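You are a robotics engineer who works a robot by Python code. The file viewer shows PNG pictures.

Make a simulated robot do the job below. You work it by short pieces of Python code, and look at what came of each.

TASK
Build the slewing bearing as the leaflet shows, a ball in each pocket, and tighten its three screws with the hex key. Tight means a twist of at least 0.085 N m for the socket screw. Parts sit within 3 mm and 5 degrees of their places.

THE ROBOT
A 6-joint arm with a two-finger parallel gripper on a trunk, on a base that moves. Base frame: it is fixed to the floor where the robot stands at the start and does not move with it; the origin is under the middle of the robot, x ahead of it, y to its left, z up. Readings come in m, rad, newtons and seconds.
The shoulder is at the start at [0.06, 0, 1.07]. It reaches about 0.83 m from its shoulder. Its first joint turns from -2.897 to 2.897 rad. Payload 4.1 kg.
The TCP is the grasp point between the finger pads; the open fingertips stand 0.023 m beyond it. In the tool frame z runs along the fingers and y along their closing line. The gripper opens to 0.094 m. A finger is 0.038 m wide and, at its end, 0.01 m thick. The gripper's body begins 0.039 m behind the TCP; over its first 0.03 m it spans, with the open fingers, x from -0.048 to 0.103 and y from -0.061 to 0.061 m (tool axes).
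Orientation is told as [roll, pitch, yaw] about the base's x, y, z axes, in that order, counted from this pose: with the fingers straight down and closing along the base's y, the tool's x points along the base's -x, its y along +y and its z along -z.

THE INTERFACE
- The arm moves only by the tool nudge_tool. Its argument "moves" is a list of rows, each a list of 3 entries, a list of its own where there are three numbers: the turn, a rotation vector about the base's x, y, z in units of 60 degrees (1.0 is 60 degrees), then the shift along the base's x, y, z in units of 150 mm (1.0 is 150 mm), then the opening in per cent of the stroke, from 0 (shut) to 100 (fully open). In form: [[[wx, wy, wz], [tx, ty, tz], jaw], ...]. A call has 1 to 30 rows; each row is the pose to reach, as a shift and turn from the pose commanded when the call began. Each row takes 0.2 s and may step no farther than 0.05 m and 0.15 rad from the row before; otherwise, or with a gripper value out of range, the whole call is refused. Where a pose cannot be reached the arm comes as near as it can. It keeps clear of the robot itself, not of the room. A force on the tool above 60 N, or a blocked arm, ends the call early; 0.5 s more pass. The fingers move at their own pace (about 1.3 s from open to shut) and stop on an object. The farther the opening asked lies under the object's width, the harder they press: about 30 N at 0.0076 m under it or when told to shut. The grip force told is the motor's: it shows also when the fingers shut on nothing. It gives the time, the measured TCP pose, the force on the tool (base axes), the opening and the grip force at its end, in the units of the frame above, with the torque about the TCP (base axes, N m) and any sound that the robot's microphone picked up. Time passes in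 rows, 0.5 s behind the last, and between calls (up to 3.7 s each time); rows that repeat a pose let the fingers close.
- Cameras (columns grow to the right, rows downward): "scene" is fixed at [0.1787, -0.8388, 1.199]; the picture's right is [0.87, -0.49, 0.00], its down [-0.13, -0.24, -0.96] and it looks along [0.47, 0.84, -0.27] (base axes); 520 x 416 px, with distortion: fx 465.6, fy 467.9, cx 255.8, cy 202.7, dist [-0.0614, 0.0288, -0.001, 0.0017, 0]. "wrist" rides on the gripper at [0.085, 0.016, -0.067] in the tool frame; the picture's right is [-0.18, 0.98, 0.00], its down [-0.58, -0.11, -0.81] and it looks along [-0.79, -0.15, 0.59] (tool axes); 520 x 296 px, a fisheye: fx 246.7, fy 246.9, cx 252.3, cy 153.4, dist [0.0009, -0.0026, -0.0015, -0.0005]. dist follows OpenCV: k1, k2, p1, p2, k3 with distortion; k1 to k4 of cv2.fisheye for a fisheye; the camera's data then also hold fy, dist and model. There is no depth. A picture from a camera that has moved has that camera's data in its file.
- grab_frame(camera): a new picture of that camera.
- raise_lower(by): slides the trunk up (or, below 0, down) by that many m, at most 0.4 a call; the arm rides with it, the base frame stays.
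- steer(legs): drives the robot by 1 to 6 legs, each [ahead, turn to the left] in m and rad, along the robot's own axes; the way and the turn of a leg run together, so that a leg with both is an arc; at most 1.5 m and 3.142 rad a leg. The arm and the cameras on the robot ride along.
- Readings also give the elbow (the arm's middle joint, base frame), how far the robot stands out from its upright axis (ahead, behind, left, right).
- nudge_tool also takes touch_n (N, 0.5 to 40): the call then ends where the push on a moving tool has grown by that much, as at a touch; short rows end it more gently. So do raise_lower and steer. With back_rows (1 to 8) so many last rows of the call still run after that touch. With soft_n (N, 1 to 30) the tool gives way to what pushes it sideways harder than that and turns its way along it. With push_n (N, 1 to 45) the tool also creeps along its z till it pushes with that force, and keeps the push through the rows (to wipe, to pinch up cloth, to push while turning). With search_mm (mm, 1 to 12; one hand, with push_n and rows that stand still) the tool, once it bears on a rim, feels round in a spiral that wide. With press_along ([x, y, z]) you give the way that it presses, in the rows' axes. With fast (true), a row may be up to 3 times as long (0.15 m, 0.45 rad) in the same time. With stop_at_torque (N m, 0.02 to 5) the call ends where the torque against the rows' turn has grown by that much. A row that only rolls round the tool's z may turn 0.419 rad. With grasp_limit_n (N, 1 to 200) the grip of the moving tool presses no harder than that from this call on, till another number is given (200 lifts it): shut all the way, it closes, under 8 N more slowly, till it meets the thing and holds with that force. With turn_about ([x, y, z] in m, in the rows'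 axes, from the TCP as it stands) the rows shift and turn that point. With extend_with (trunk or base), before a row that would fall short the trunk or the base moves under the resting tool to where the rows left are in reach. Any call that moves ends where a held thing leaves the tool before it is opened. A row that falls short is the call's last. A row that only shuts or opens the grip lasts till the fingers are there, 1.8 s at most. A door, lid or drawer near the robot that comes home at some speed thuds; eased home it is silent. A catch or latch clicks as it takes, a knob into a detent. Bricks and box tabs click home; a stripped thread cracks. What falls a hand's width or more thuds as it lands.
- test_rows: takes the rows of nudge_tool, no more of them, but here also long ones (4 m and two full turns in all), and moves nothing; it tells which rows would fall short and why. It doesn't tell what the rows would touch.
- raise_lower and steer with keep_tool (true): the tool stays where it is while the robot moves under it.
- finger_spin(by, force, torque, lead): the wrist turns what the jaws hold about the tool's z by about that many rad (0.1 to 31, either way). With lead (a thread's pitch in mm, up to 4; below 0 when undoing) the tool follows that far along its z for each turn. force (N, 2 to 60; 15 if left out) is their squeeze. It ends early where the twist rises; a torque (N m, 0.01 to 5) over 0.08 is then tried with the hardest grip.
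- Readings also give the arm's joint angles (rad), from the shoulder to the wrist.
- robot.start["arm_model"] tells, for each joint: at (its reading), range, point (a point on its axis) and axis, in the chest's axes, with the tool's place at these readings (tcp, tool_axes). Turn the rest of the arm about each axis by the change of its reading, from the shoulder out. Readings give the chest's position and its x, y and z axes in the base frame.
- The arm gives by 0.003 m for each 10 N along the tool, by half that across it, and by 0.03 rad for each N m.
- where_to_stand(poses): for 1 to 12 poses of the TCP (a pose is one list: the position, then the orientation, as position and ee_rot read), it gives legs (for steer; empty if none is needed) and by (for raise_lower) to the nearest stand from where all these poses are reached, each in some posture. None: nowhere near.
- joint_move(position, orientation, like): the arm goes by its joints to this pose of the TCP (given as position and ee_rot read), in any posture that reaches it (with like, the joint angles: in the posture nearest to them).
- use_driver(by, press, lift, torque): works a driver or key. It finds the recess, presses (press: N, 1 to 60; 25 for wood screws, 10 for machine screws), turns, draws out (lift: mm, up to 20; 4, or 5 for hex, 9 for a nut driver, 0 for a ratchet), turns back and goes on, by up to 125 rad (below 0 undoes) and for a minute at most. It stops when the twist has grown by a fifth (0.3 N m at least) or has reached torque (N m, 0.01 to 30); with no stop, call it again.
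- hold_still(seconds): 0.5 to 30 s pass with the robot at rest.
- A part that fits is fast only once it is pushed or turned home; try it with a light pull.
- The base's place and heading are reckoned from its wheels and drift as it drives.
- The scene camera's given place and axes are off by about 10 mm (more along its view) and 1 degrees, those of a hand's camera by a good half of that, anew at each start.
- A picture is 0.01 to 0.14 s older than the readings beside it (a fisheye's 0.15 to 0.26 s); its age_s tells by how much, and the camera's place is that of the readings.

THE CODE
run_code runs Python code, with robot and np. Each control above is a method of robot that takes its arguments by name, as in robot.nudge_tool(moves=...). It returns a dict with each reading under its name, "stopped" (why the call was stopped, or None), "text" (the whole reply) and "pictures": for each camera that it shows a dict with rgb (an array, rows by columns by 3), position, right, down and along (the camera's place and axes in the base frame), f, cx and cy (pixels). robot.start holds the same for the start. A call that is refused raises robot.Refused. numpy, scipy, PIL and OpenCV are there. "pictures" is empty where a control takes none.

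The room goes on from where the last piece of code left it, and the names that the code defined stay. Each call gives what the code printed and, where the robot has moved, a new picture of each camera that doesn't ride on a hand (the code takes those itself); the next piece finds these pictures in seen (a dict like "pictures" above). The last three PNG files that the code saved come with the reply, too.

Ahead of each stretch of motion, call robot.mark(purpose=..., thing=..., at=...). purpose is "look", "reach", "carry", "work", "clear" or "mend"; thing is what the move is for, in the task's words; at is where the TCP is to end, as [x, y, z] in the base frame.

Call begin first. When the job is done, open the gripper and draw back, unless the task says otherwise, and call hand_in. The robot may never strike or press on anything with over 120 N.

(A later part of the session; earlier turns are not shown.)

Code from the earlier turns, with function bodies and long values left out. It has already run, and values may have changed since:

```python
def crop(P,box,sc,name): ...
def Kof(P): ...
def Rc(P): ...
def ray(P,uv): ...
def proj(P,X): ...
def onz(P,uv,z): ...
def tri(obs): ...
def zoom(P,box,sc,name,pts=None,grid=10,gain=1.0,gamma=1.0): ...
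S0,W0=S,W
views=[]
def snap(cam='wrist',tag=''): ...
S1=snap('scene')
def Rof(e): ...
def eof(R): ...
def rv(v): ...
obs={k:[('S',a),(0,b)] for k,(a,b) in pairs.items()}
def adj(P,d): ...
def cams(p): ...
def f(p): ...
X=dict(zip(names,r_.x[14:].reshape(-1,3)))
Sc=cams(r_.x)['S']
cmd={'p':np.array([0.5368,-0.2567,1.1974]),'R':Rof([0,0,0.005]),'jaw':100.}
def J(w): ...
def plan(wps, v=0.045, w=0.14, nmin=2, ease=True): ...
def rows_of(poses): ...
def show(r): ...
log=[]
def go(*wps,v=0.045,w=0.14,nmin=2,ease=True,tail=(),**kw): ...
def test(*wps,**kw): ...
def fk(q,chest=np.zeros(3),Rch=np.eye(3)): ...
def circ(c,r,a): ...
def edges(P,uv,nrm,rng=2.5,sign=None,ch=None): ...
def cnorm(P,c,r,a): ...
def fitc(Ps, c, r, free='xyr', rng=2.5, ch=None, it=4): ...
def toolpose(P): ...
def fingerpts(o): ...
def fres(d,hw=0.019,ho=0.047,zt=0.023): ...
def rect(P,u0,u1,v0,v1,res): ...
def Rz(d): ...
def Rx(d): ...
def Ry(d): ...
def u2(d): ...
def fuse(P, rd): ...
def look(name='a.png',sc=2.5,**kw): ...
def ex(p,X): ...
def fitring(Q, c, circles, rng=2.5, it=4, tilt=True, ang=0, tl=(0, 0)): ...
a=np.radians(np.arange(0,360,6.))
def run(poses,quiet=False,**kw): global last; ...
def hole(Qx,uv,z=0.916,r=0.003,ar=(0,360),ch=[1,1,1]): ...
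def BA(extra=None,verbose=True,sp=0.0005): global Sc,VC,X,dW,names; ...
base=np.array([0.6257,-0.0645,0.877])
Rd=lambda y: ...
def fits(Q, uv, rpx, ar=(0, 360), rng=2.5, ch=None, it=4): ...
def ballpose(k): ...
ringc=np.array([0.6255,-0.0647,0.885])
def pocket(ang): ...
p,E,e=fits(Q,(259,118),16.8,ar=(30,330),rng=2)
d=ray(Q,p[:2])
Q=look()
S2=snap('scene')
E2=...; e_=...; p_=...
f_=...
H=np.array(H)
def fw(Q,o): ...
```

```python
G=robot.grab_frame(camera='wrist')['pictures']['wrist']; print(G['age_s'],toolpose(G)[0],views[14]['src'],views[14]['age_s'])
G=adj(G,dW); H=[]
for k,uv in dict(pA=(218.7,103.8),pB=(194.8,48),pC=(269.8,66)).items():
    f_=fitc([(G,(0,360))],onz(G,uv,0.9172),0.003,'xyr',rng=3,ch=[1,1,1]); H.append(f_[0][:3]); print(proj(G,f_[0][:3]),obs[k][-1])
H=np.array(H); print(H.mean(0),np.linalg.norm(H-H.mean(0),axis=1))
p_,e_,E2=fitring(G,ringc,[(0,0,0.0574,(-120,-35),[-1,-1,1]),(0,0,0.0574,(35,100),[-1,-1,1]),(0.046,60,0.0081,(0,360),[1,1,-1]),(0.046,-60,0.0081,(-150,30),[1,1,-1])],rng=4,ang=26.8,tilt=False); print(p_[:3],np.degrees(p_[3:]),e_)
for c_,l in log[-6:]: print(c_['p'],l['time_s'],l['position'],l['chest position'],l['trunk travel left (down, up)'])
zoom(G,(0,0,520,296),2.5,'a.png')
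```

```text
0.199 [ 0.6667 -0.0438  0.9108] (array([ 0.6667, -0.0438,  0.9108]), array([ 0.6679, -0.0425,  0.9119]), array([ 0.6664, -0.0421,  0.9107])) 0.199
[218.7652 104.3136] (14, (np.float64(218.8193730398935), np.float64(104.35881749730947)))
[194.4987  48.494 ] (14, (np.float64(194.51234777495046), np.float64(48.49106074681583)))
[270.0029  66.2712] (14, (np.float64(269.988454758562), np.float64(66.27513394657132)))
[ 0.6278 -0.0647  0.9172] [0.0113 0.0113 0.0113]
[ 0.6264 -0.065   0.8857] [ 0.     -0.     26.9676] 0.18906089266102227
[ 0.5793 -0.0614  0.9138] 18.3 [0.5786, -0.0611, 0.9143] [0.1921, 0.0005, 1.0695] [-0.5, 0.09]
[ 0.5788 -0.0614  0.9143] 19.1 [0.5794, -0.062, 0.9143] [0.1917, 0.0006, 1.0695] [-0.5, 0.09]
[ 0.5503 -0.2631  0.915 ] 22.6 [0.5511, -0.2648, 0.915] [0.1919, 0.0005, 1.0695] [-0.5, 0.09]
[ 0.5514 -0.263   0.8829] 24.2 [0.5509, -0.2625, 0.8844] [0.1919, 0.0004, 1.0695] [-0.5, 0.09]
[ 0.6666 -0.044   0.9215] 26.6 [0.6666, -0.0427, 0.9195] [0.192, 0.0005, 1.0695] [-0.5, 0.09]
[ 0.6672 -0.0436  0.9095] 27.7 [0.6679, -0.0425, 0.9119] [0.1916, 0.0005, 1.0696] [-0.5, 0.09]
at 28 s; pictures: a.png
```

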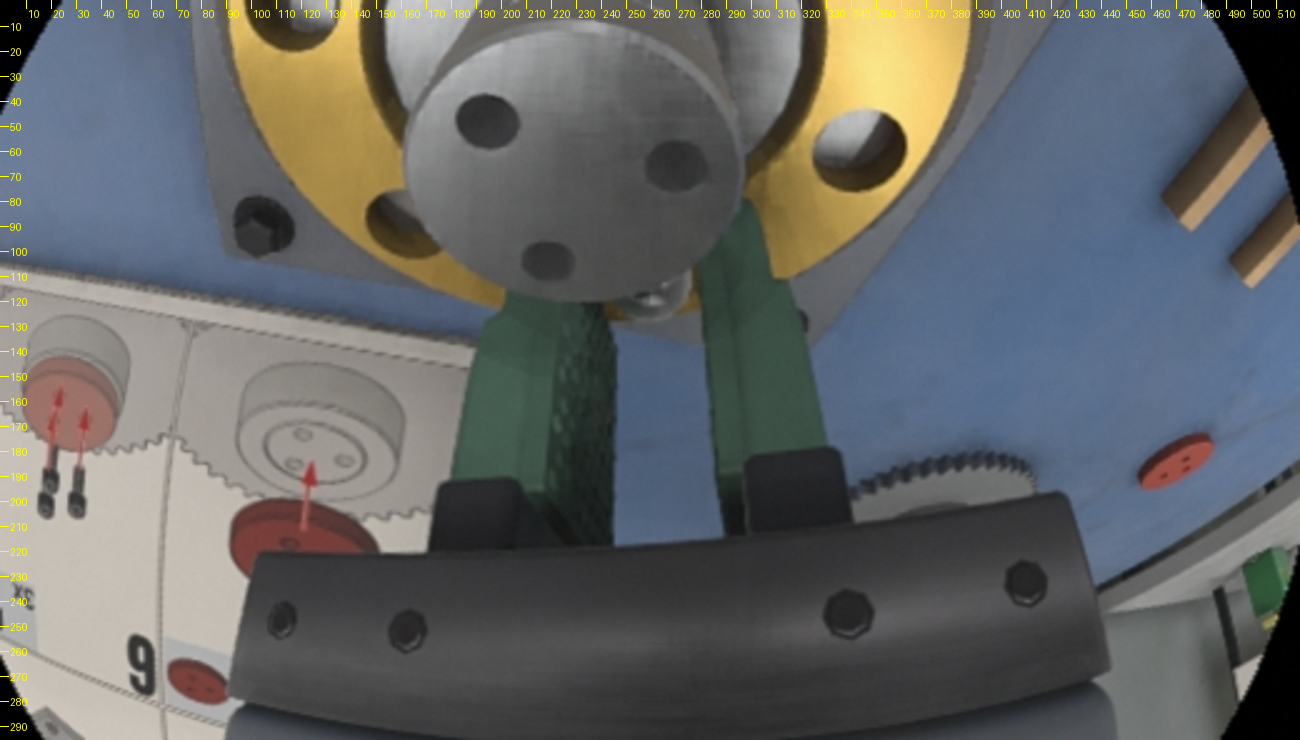

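```python
TIP=0.0252
def handpts(o,ball=False):
    L=[]
    for s in(1,-1):
        for x in np.linspace(-0.019,0.019,9):
            for z in np.r_[np.linspace(-0.036,0.003,8),0.008,0.014,0.02,TIP]:
                for t in (0,0.005,0.01)+((0.0155,) if z<=0.0031 else ()): L.append([x,s*(o/2+t),z])
    for x in np.linspace(-0.048,0.03,9):
        for y in np.linspace(-0.061,0.061,9): L.append([x,y,-0.037])
    for x in (0.07,0.085,0.103):
        for y in (0,0.016,0.035): L.append([x,y,-0.039])
    if ball: L+=[[0.0075*np.cos(t),0,0.02+0.0075*np.sin(t)] for t in np.linspace(0,np.pi,7)]
    return np.array(L)
def clear_post(ps,ball=False,o=None):
    m=1;prev=(cmd['p'],cmd['R'],cmd['jaw'])
    for p,R,j in ps:
        for u in(0.5,1):
            pp=prev[0]+(p-prev[0])*u; W_=pp+handpts(o or max(j*0.00094,0.015),ball)@R.T
            dr=np.hypot(W_[:,0]-base[0],W_[:,1]-base[1])-0.0175; dz=W_[:,2]-0.9172
            m=min(m,np.min(np.where((dr>0)&(dz>0),np.hypot(dr,dz),np.maximum(dr,dz))))
        prev=(p,R,j)
    return m
def ballcycle(k,ang,yaw,over_out,over_in,ypick):
    g=ballpose(k)+[0.0005,0,0.0002]; c=cmd['p'].copy(); y0=np.degrees(eof(cmd['R'])[2])
    d=g-c; d[2]=0
    if over_out: wps=[(c+[0,0,0.028],None,J(0.0195)),(c+0.10*d+[0,0,0.052],Rd(y0+0.1*(ypick-y0)),J(0.023)),(c+0.5*d+[0,0,0.05],Rd((y0+ypick)/2))]
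    else: wps=[(c+[0,0,0.016],None,J(0.0195)),(c+0.3*d+[0,0,0.034],Rd(y0+0.3*(ypick-y0)),J(0.023))]
    wps+=[(g-0.03*d+[0,0,0.032],Rd(ypick),J(0.023)),(g+[0,0,0.012],),(g,)]
    ps=plan(wps); ps.append((g,Rd(ypick),J(0.0105))); m=clear_post(ps); print('clear',m,len(ps)); assert m>0.002
    robot.mark(purpose='reach',thing='ball',at=list(g))
    r=run(ps); assert r['stopped'] is None and r['gripper_force']>5 and 0.012<r['opening']<0.017
    Q=look(None); p,E,e=fits(Q,proj(Q,Q['p']+Q['R']@[0,0,0.020]),16.8,ar=(30,330),rng=3)
    bt=Q['R'].T@(onz(Q,p[:2],0.8632)-Q['p']); print('ball in tool',bt,p,e); zoom(Q,(130,30,390,178),3,'b.png',pts=E)
    t=pocket(ang)+[0,0,0.027]-Rd(yaw)@[np.clip(bt[0],-0.003,0.003),0,0]; d=t-g; d[2]=0
    if over_in: wps=[(g+0.02*d+[0,0,0.025],),(g+0.45*d+[0,0,0.078],Rd((yaw+ypick)/2)),(t-0.08*d+[0,0,0.052],Rd(yaw)),(t+[0,0,0.025],),(t,)]
    else: wps=[(g+0.02*d+[0,0,0.022],),(g+0.5*d+[0,0,0.062],Rd((yaw+ypick)/2)),(t-0.03*d+[0,0,0.026],Rd(yaw)),(t+[0,0,0.01],),(t,)]
    ps=plan(wps); ps.append((t,Rd(yaw),J(0.0195))); m=clear_post(ps,True); print('clear',m,len(ps)); assert m>0.002
    robot.mark(purpose='carry',thing='ball',at=list(t))
    r=run(ps); assert r['stopped'] is None
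    Q=look(); S2=snap('scene'); zoom(S2,(205,180,320,275),7,'c.png')
    return Q
Q=ballcycle('b1',326.9,-25,True,False,-10)
```

```text
clear 0.004354857776582413 11
t 30.9 stop None pos [0.5112, -0.2615, 0.8849] rot [-0.005, 0.005, -0.177] F [-2.2, -3.1, 2.3] T [-0.03, 0.05, 0.03] open 0.0146 gf 15.3
    {'joint angles': [0.792, 0.45, 0.0, 2.169, -0.012, 0.522, -0.599], "joints allow a turn about the tool's z of": [3.491, -2.269]} cmd [ 0.5115 -0.2618  0.8833] [ 0.      0.     -0.1745]
view 15 tool [ 0.5115 -0.261   0.8843] [ -0.2557   0.2027 -10.1456] err vs cmd mm [-0.0303  0.8052  1.0029] deg [-0.2163  0.2443 -0.1452] spread [1.7323 0.748  1.0812]
ball in tool [-0.0008 -0.0003  0.0211] [259.2377 117.2954   0.0701] 0.14272570768454435
clear 0.0050125740675916845 10
t 33.4 stop None pos [0.6633, -0.0887, 0.9126] rot [-0.005, 0.0, -0.434] F [-0.1, 0.0, -0.3] T [-0.02, 0.01, -0.03] open 0.0196 gf 0.1
    {'joint angles': [0.216, 0.497, 0.0, 1.958, -0.007, 0.686, 0.229], "joints allow a turn about the tool's z of": [2.793, -3.142]} cmd [ 0.6633 -0.0895  0.912 ] [ 0.      0.     -0.4363]
view 16 tool [ 0.6642 -0.0887  0.9124] [ -0.2383  -0.0102 -24.8737] err vs cmd mm [0.9705 0.7937 0.3908] deg [-0.2203  0.0912  0.1263] spread [1.4588 0.3187 0.4977]
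at 33 s; pictures: scene, b.png, a.png, c.png
```

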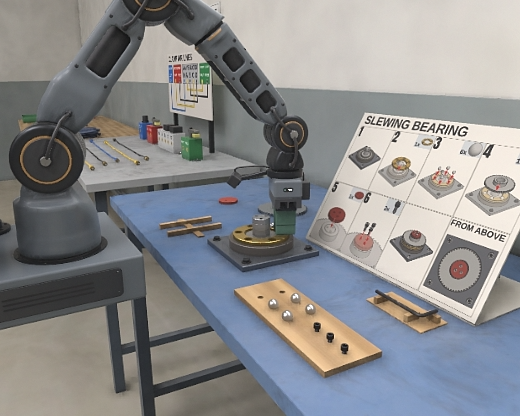

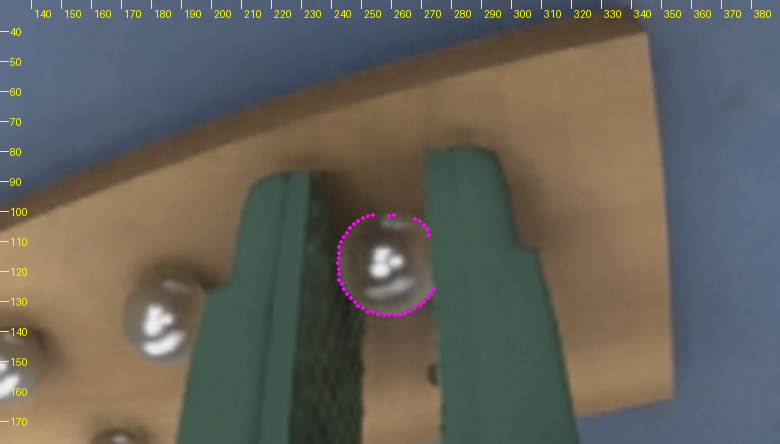

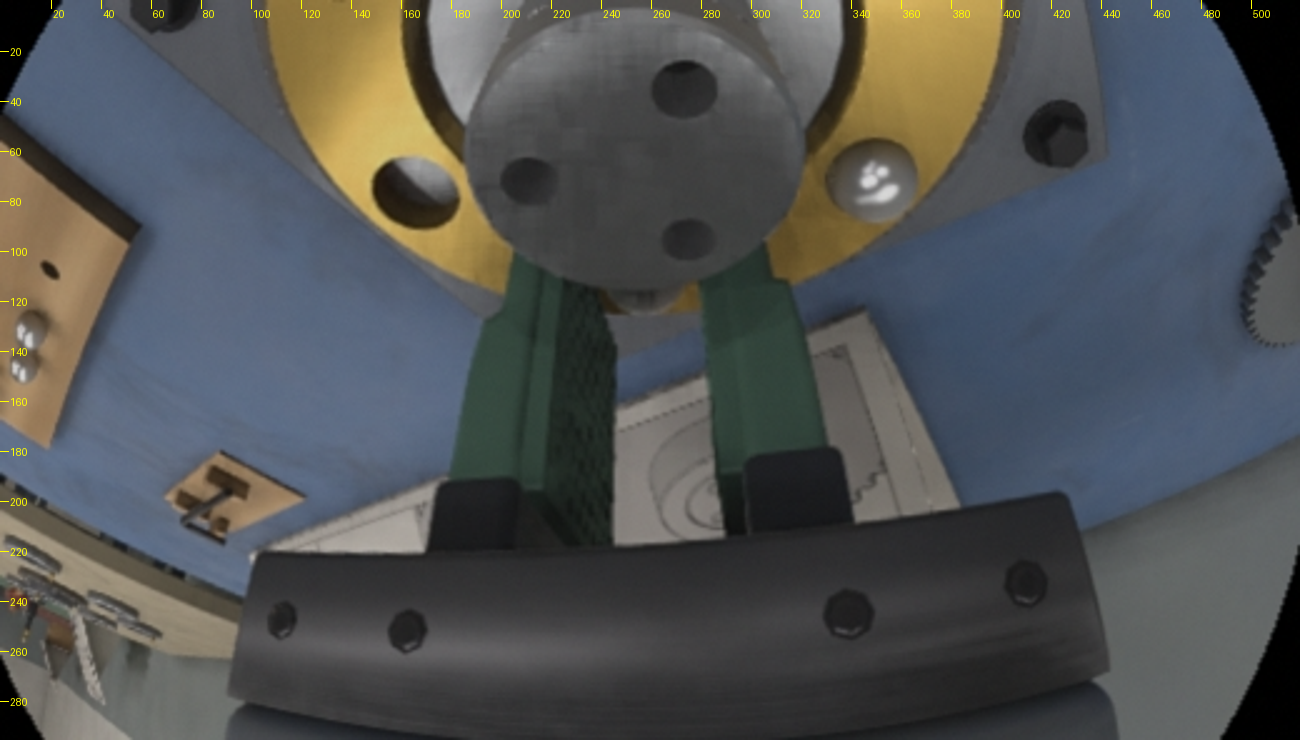

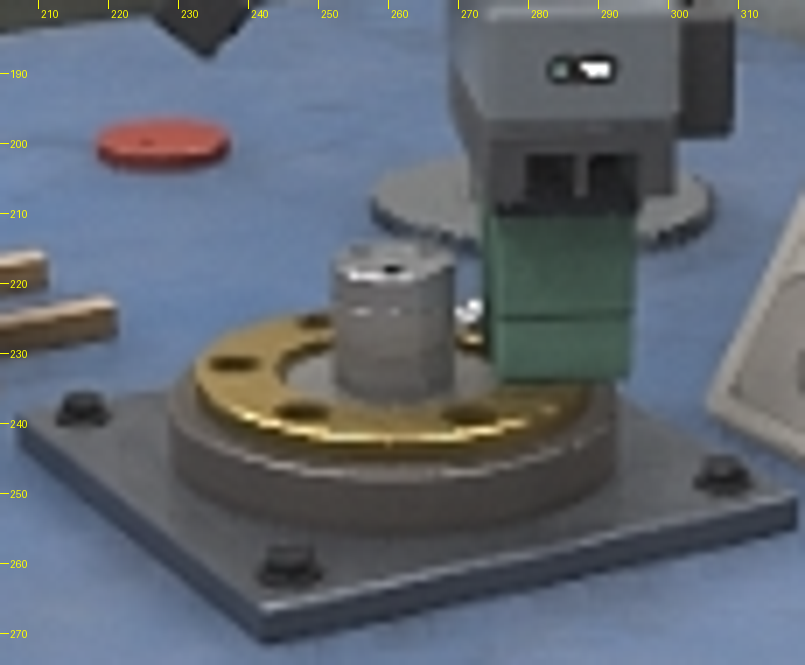

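```python
Q=ballcycle('b5',86.9,62,False,True,10)
zoom(Q,(0,0,520,296),2,'d.png')
```

```text
clear 0.00640316735924374 11
t 36.6 stop None pos [0.552, -0.3022, 0.8849] rot [0.001, 0.005, 0.175] F [-0.2, 4.5, 3.3] T [0.07, 0.02, -0.05] open 0.0146 gf 16.3
    {'joint angles': [0.794, 0.576, 0.0, 1.937, -0.003, 0.634, -0.96], "joints allow a turn about the tool's z of": [3.84, -1.92]} cmd [ 0.551  -0.3033  0.8833] [0.     0.     0.1745]
view 17 tool [ 0.5523 -0.3021  0.8842] [0.1345 0.2857 9.9737] err vs cmd mm [1.3362 1.2437 0.9321] deg [ 0.0829  0.3047 -0.0267] spread [0.5918 0.2727 1.1641]
ball in tool [ 0.0016 -0.0003  0.0211] [258.4796 113.6582   0.0716] 0.13594179591353284
clear 0.004803730279158945 12
t 39.5 stop None pos [0.629, -0.0152, 0.9146] rot [0.002, -0.002, 1.082] F [-0.5, 0.4, 0.0] T [0.04, 0.01, -0.03] open 0.0195 gf 0.0
    {'joint angles': [0.051, 0.391, 0.0, 2.133, 0.003, 0.62, -1.127], "joints allow a turn about the tool's z of": [4.014, -1.745]} cmd [ 0.6287 -0.0174  0.912 ] [0.     0.     1.0821]
view 18 tool [ 0.6286 -0.0158  0.914 ] [ 0.139  -0.0575 61.8756] err vs cmd mm [-0.1428  1.5787  2.0037] deg [ 0.1161  0.0956 -0.1243] spread [0.9142 1.0143 0.909 ]
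at 40 s; pictures: scene, a.png, c.png, d.png
```

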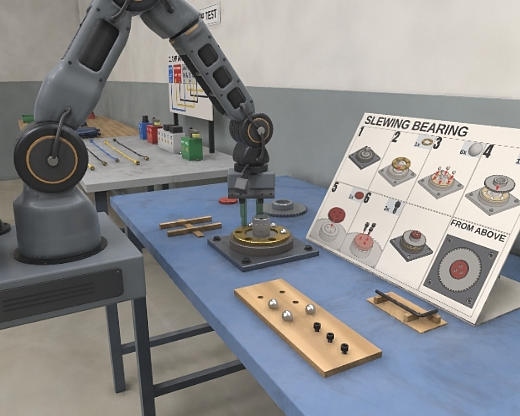

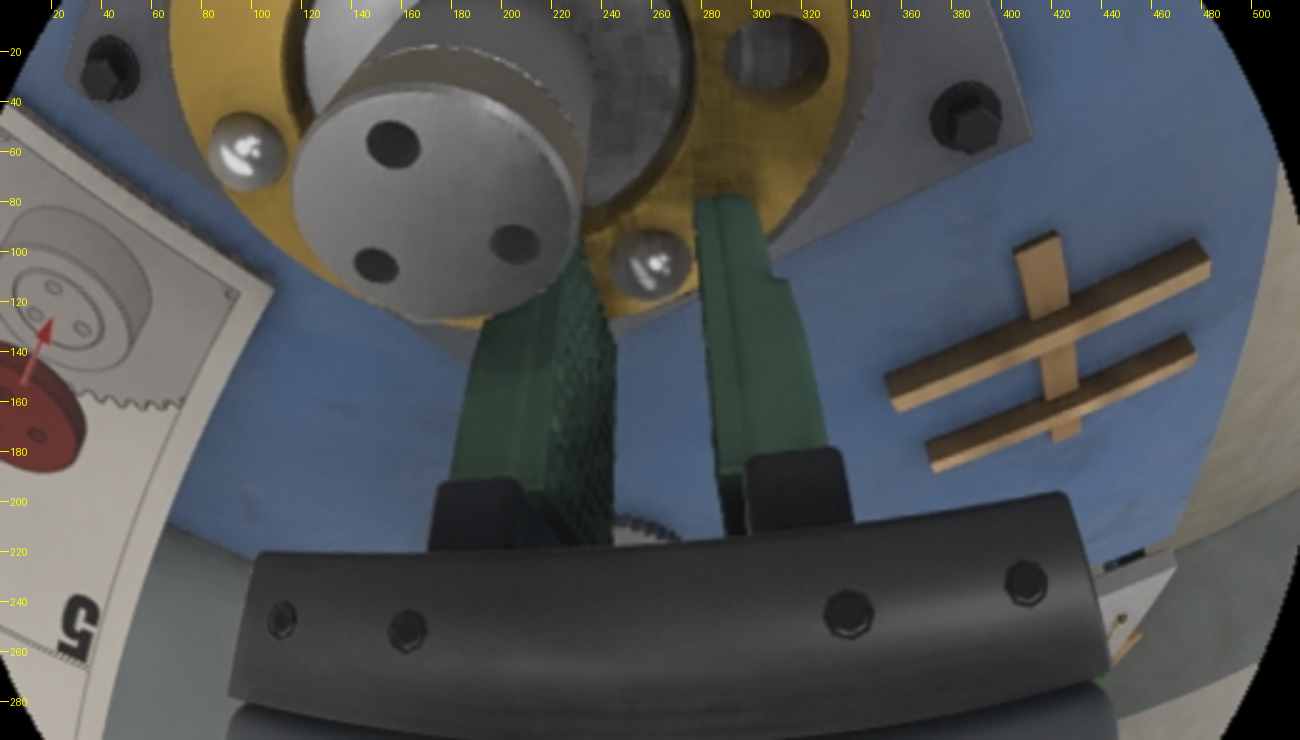

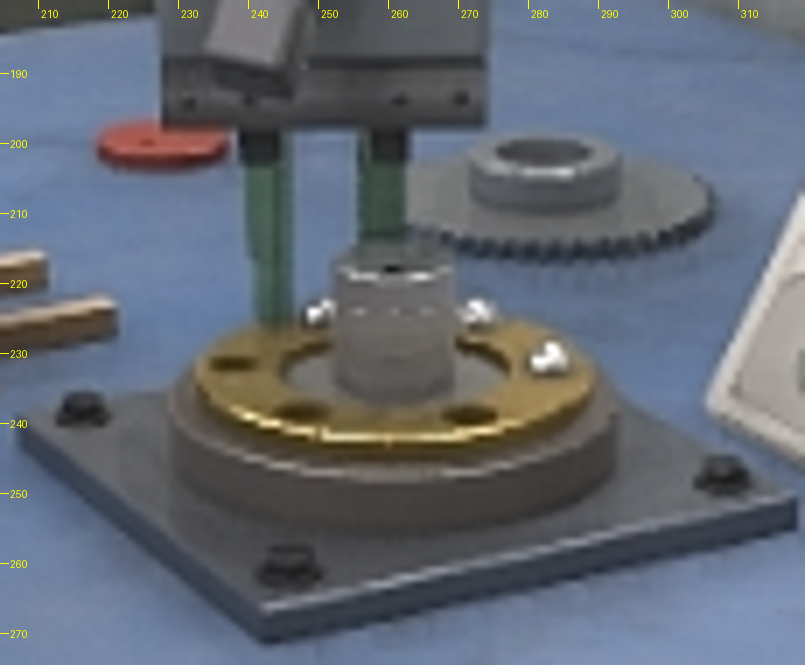

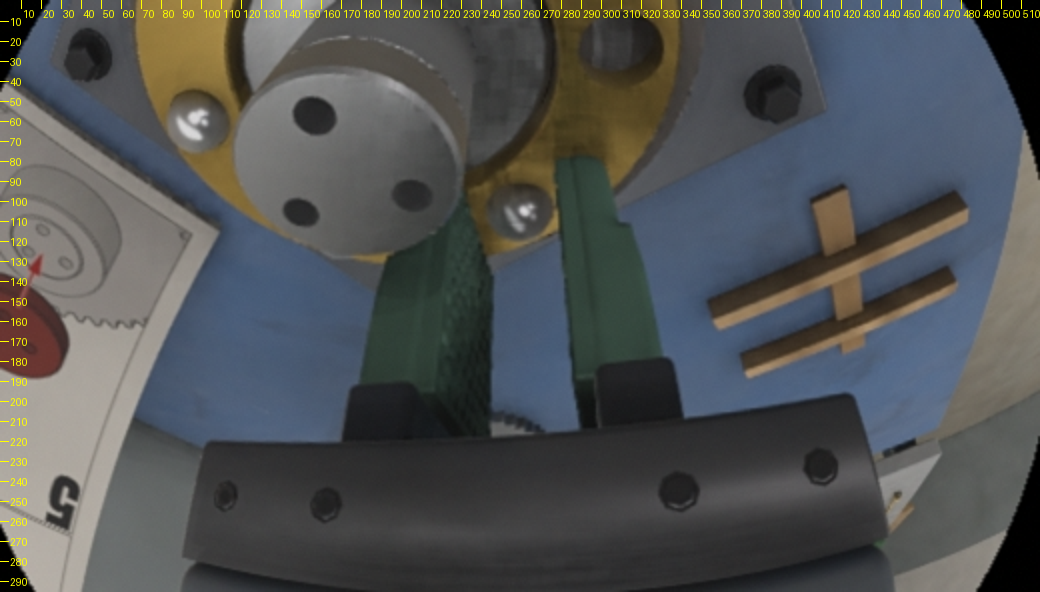

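```python
cmd['p']=cmd['p']+[0.0003,0.0008,0.0003]
Q=ballcycle('b2',266.9,-62,True,False,-20)
```

```text
clear 0.004574347090245179 14
t 43.2 stop None pos [0.5106, -0.3026, 0.8822] rot [0.0, 0.003, -0.351] F [1.4, 2.1, 1.1] T [0.0, 0.03, 0.0] open 0.0149 gf 12.2
    {'joint angles': [0.869, 0.518, 0.0, 2.051, -0.002, 0.576, -0.511], "joints allow a turn about the tool's z of": [3.491, -2.443]} cmd [ 0.5105 -0.3019  0.883 ] [ 0.      0.     -0.3491]
view 19 tool [ 0.5107 -0.3026  0.8826] [  0.0431   0.1781 -20.1053] err vs cmd mm [ 0.1202 -0.6945 -0.4744] deg [ 0.1016  0.1525 -0.1054] spread [0.4325 0.7339 0.8419]
ball in tool [ 0.0006 -0.0001  0.0194] [259.299  117.6472   0.0713] 0.10553785009321609
clear 0.003643179591095929 10
t 45.9 stop None pos [0.6239, -0.1128, 0.912] rot [-0.005, 0.003, -1.084] F [0.7, 0.7, -0.4] T [-0.01, 0.03, -0.02] open 0.0195 gf 0.1
    {'joint angles': [0.302, 0.422, 0.0, 2.089, -0.002, 0.634, 0.789], "joints allow a turn about the tool's z of": [2.094, -3.665]} cmd [ 0.6233 -0.1112  0.912 ] [ 0.      0.     -1.0821]
view 20 tool [ 0.6234 -0.1132  0.9116] [ -0.2264   0.1182 -62.0906] err vs cmd mm [ 0.1026 -1.9852 -0.3692] deg [-0.0017  0.2554 -0.0904] spread [0.919  0.8911 0.88  ]
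at 46 s; pictures: scene, b.png, a.png, c.png
```

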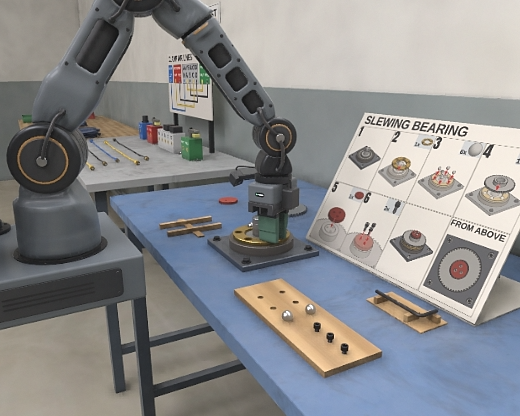

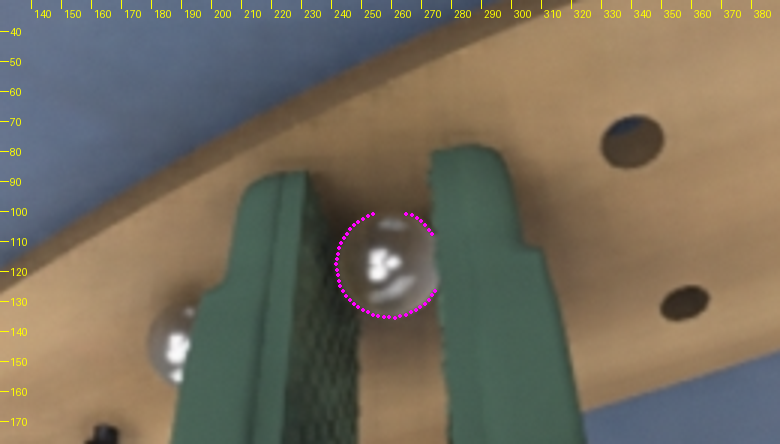

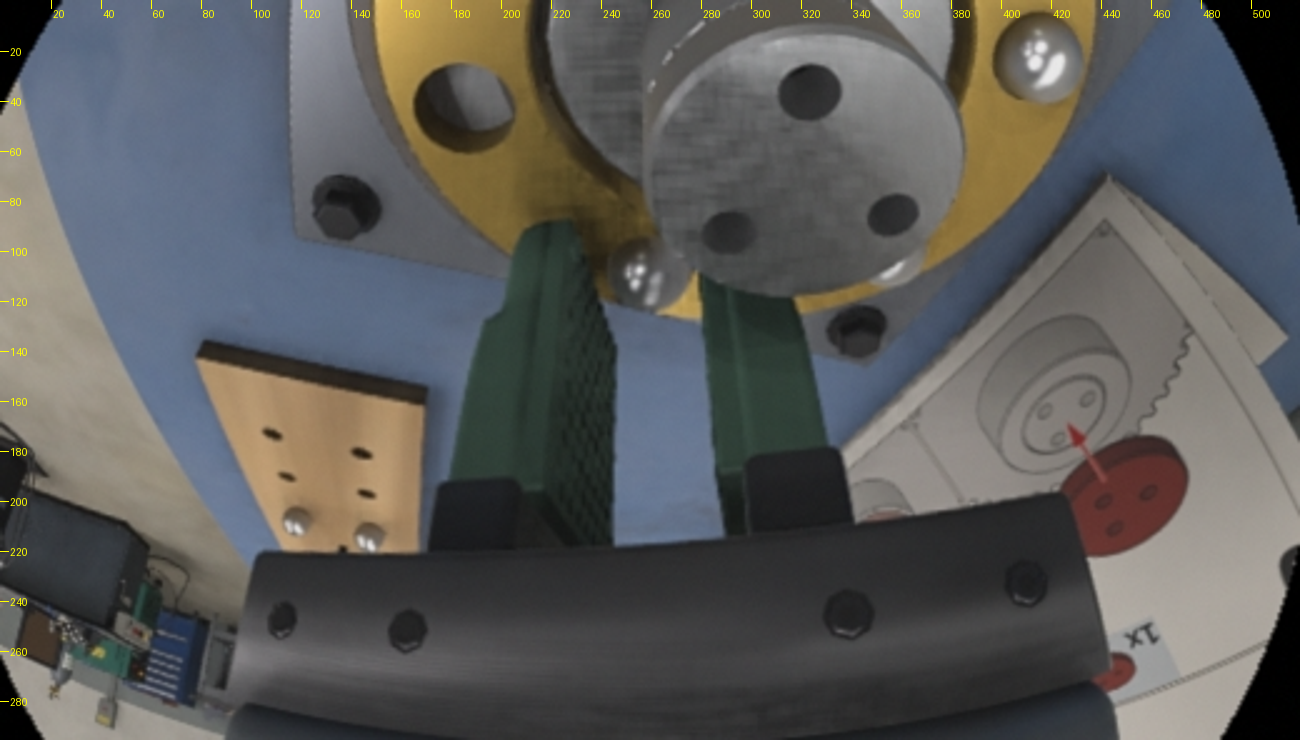

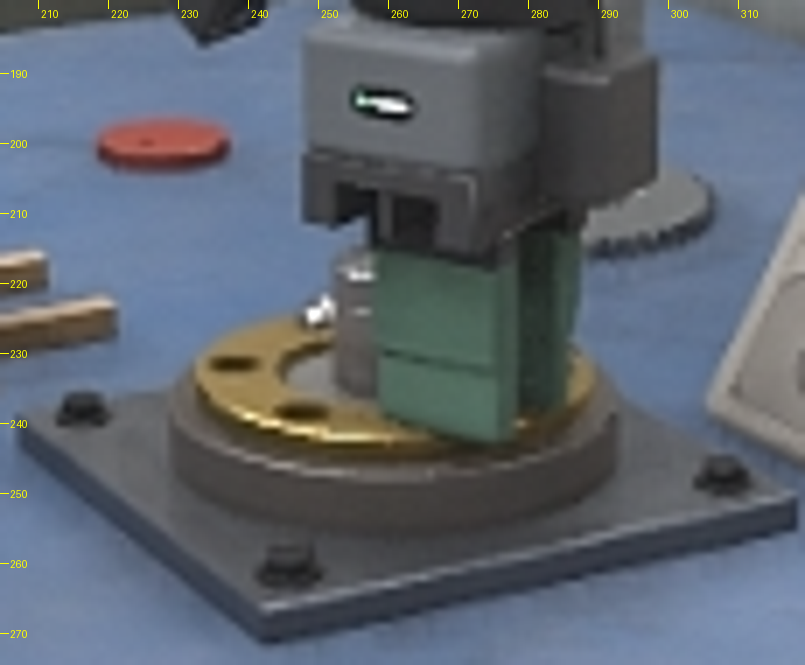

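```python
cmd['p']=cmd['p']-[0.0001,0.0006,0.0002]
Q=ballcycle('b6',146.9,-25,False,True,-20)
```

```text
clear 0.004117526318640249 11
t 49.1 stop None pos [0.5488, -0.3444, 0.8819] rot [-0.001, 0.0, -0.347] F [0.0, 1.1, 0.0] T [0.01, -0.01, 0.0] open 0.0143 gf 16.2
    {'joint angles': [0.862, 0.639, 0.0, 1.824, 0.002, 0.677, -0.511], "joints allow a turn about the tool's z of": [3.491, -2.443]} cmd [ 0.5496 -0.3433  0.8829] [ 0.      0.     -0.3491]
view 21 tool [ 0.5498 -0.3436  0.8816] [ -0.0023  -0.0404 -19.8843] err vs cmd mm [ 0.213  -0.3319 -1.329 ] deg [-0.0159 -0.0372  0.1157] spread [1.8346 1.3642 1.2456]
ball in tool [ 0.0011 -0.0002  0.0184] [258.849  118.5384   0.0717] 0.12237153201778983
clear 0.0076920046180327835 12
t 52.0 stop None pos [0.587, -0.0388, 0.9119] rot [-0.004, 0.003, -0.433] F [0.3, 0.8, 0.6] T [-0.02, -0.02, 0.03] open 0.0194 gf 0.1
    {'joint angles': [0.122, 0.307, 0.0, 2.278, -0.005, 0.56, 0.319], "joints allow a turn about the tool's z of": [2.618, -3.316]} cmd [ 0.588 -0.04   0.912] [ 0.      0.     -0.4363]
view 22 tool [ 0.5867 -0.039   0.9123] [ -0.2214   0.1524 -24.7575] err vs cmd mm [-1.2813  1.0291  0.2826] deg [-0.1367  0.2314  0.2428] spread [0.5238 0.354  0.7517]
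at 52 s; pictures: scene, b.png, a.png, c.png
```

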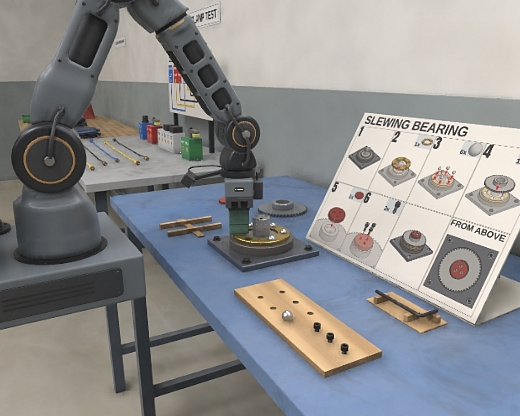

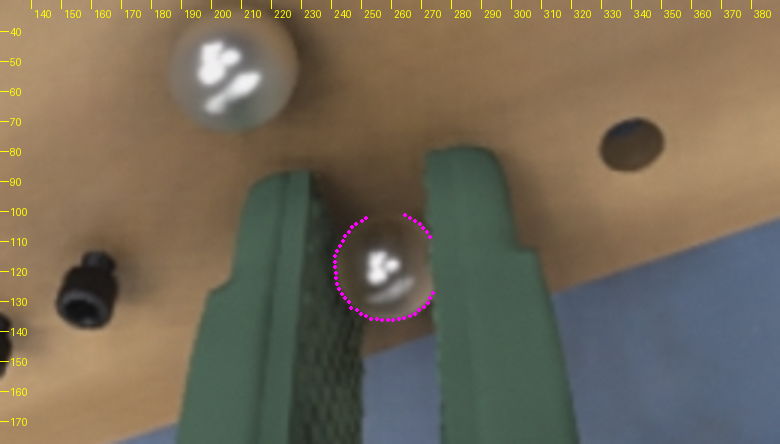

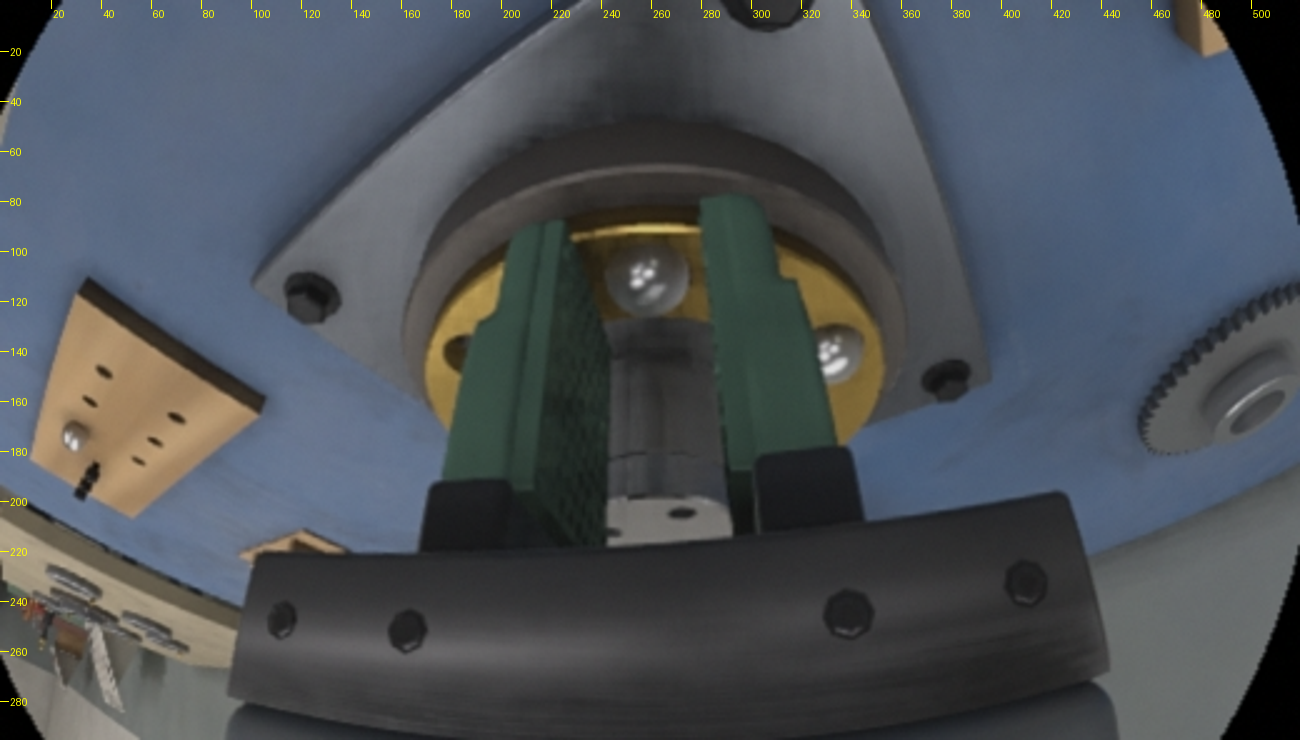

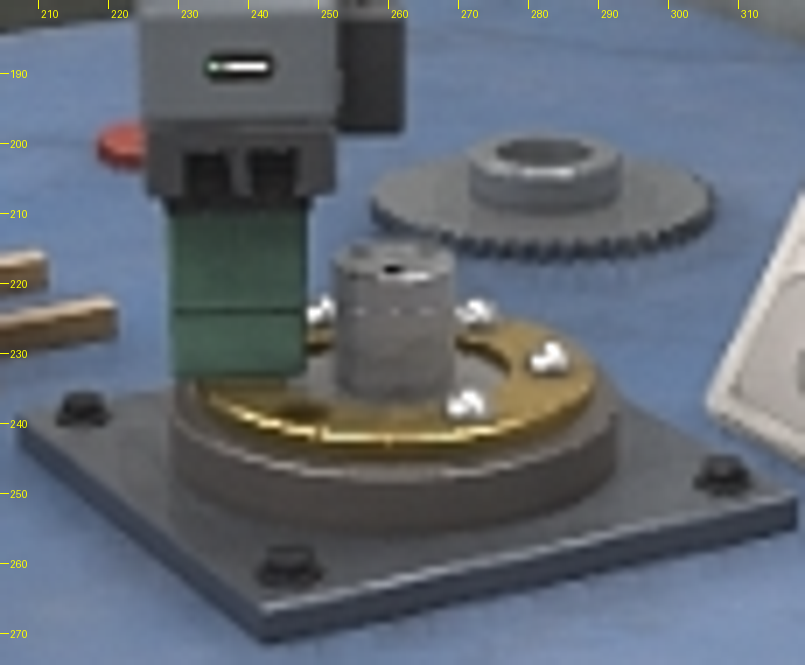

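```python
Q=ballcycle('b3',206.9,20,True,False,0)
```

```text
clear 0.008285356492028332 12
t 55.5 stop None pos [0.5086, -0.3407, 0.8842] rot [0.0, 0.003, -0.002] F [0.2, -0.1, -0.1] T [0.0, 0.0, -0.01] open 0.0145 gf 15.5
    {'joint angles': [0.932, 0.576, 0.0, 1.937, -0.005, 0.628, -0.92], "joints allow a turn about the tool's z of": [3.84, -2.094]} cmd [ 0.5094 -0.3423  0.883 ] [0. 0. 0.]
view 23 tool [ 0.5084 -0.3412  0.883 ] [-0.0438  0.183  -0.1074] err vs cmd mm [-1.0662  1.0882  0.0088] deg [-0.0436  0.183  -0.1073] spread [0.4111 1.0847 2.8782]
ball in tool [-0.0006 -0.0002  0.0198] [259.5823 118.9388   0.0703] 0.12253057429596509
clear 0.010113333642939079 11
t 58.2 stop None pos [0.5841, -0.0854, 0.9128] rot [0.002, -0.002, 0.346] F [-0.5, 0.0, 0.6] T [0.0, -0.05, -0.01] open 0.0195 gf 0.1
    {'joint angles': [0.258, 0.316, 0.0, 2.26, 0.005, 0.565, -0.604], "joints allow a turn about the tool's z of": [3.491, -2.269]} cmd [ 0.5839 -0.0857  0.912 ] [0.     0.     0.3491]
view 24 tool [ 0.5843 -0.0853  0.9128] [ 0.1415 -0.0796 19.8414] err vs cmd mm [0.3925 0.4364 0.7602] deg [ 0.1601 -0.0266 -0.1585] spread [1.3107 1.3    0.5437]
at 58 s; pictures: scene, b.png, a.png, c.png
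```

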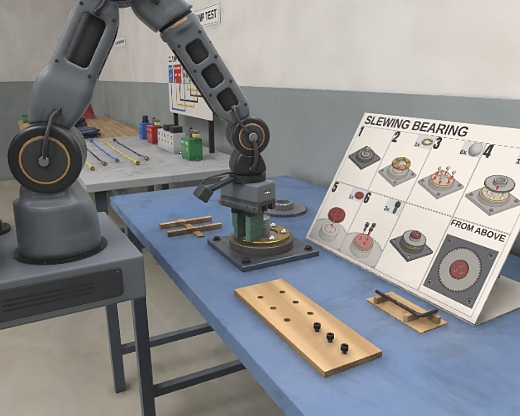

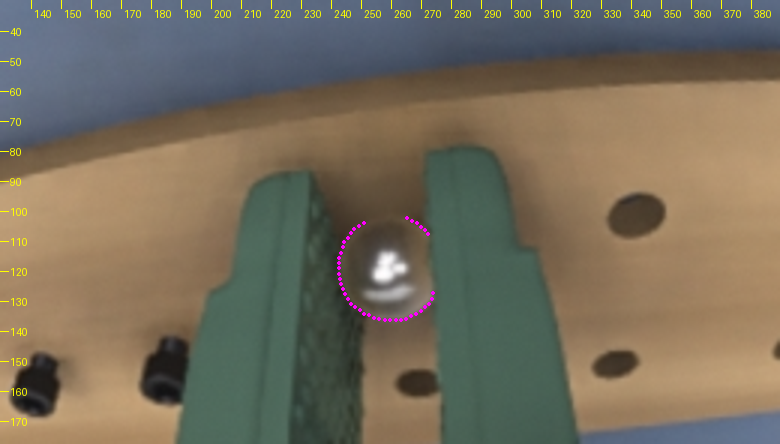

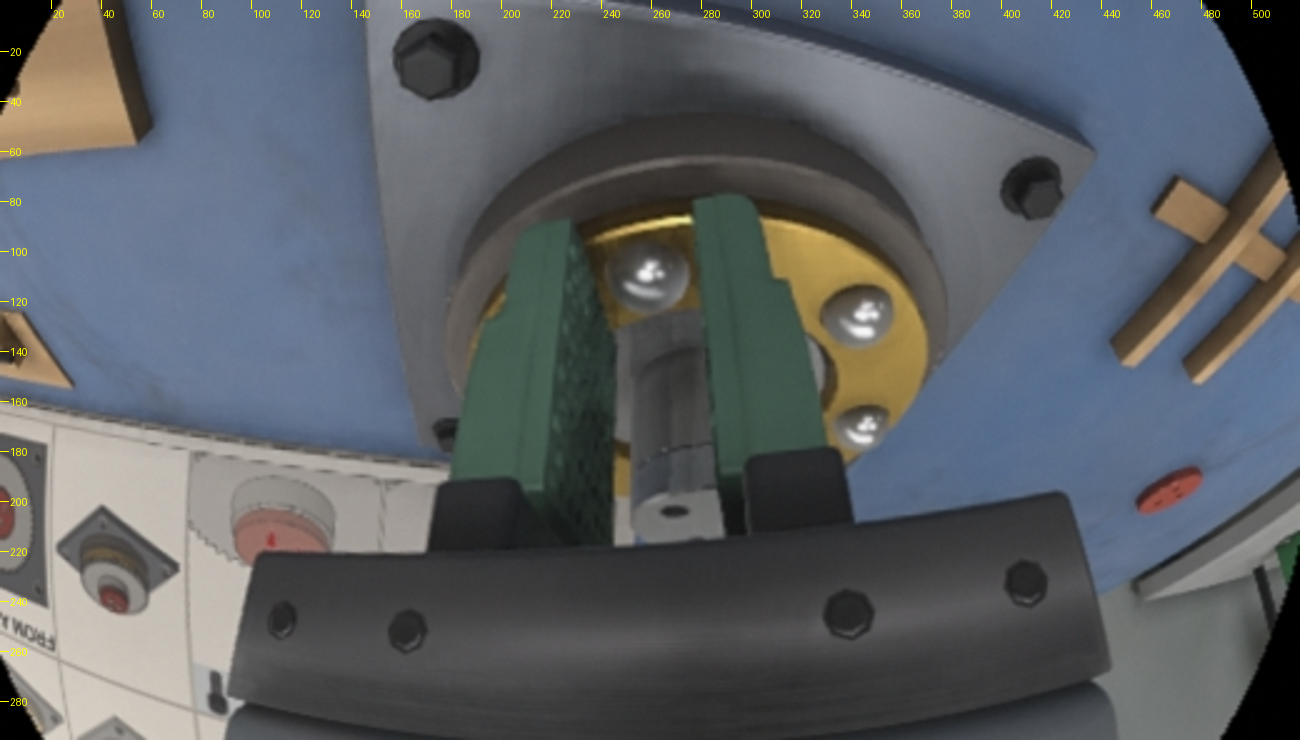

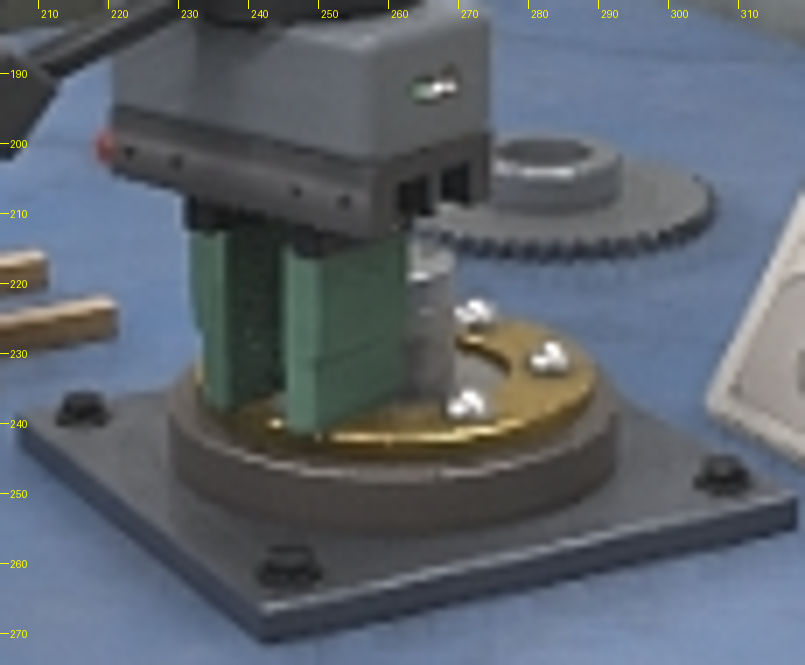

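```python
c=cmd['p'].copy(); gh=X['gearhub'].copy(); hov=np.array([gh[0],gh[1],0.925])
wps=[(c+[-0.001,0,0.028],None,J(0.02)),(c+[0.012,0.025,0.058],Rd(18),J(0.03)),(hov+[-0.03,-0.03,0.025],Rd(3),J(0.078)),(hov,Rd(0),J(0.078))]
test(*wps,(hov-[0,0,0.045],)); ps=plan(wps); print(clear_post(ps))
robot.mark(purpose='reach',thing='gear',at=[gh[0],gh[1],0.883])
r=run(ps)
```

```text
every row is in reach
0.00961582229623413
t 60.9 stop None pos [0.8166, 0.1541, 0.9271] rot [-0.001, 0.002, 0.004] F [-0.6, 0.2, 0.3] T [0.01, 0.01, 0.0] open 0.0777 gf 0.0
    {'joint angles': [-0.26, 0.922, 0.0, 1.143, 0.002, 1.079, 0.26], "joints allow a turn about the tool's z of": [2.618, -3.142]} cmd [0.8174 0.1537 0.925 ] [ 0.  0. -0.]
at 61 s; pictures: scene
```

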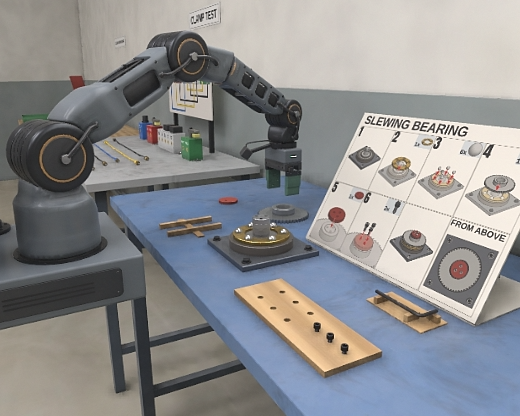

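```python
Q=look()
S2=snap('scene'); zoom(S2,(205,170,320,275),8,'c.png')
zoom(Q,(160,10,370,165),6,'b.png')
```

```text
view 25 tool [0.8156 0.1542 0.9253] [0.0087 0.1374 0.2701] err vs cmd mm [-1.8409  0.4773  0.2799] deg [0.0083 0.1374 0.2701] spread [1.7675 0.4011 2.8139]
at 61 s; pictures: a.png, c.png, b.png
```

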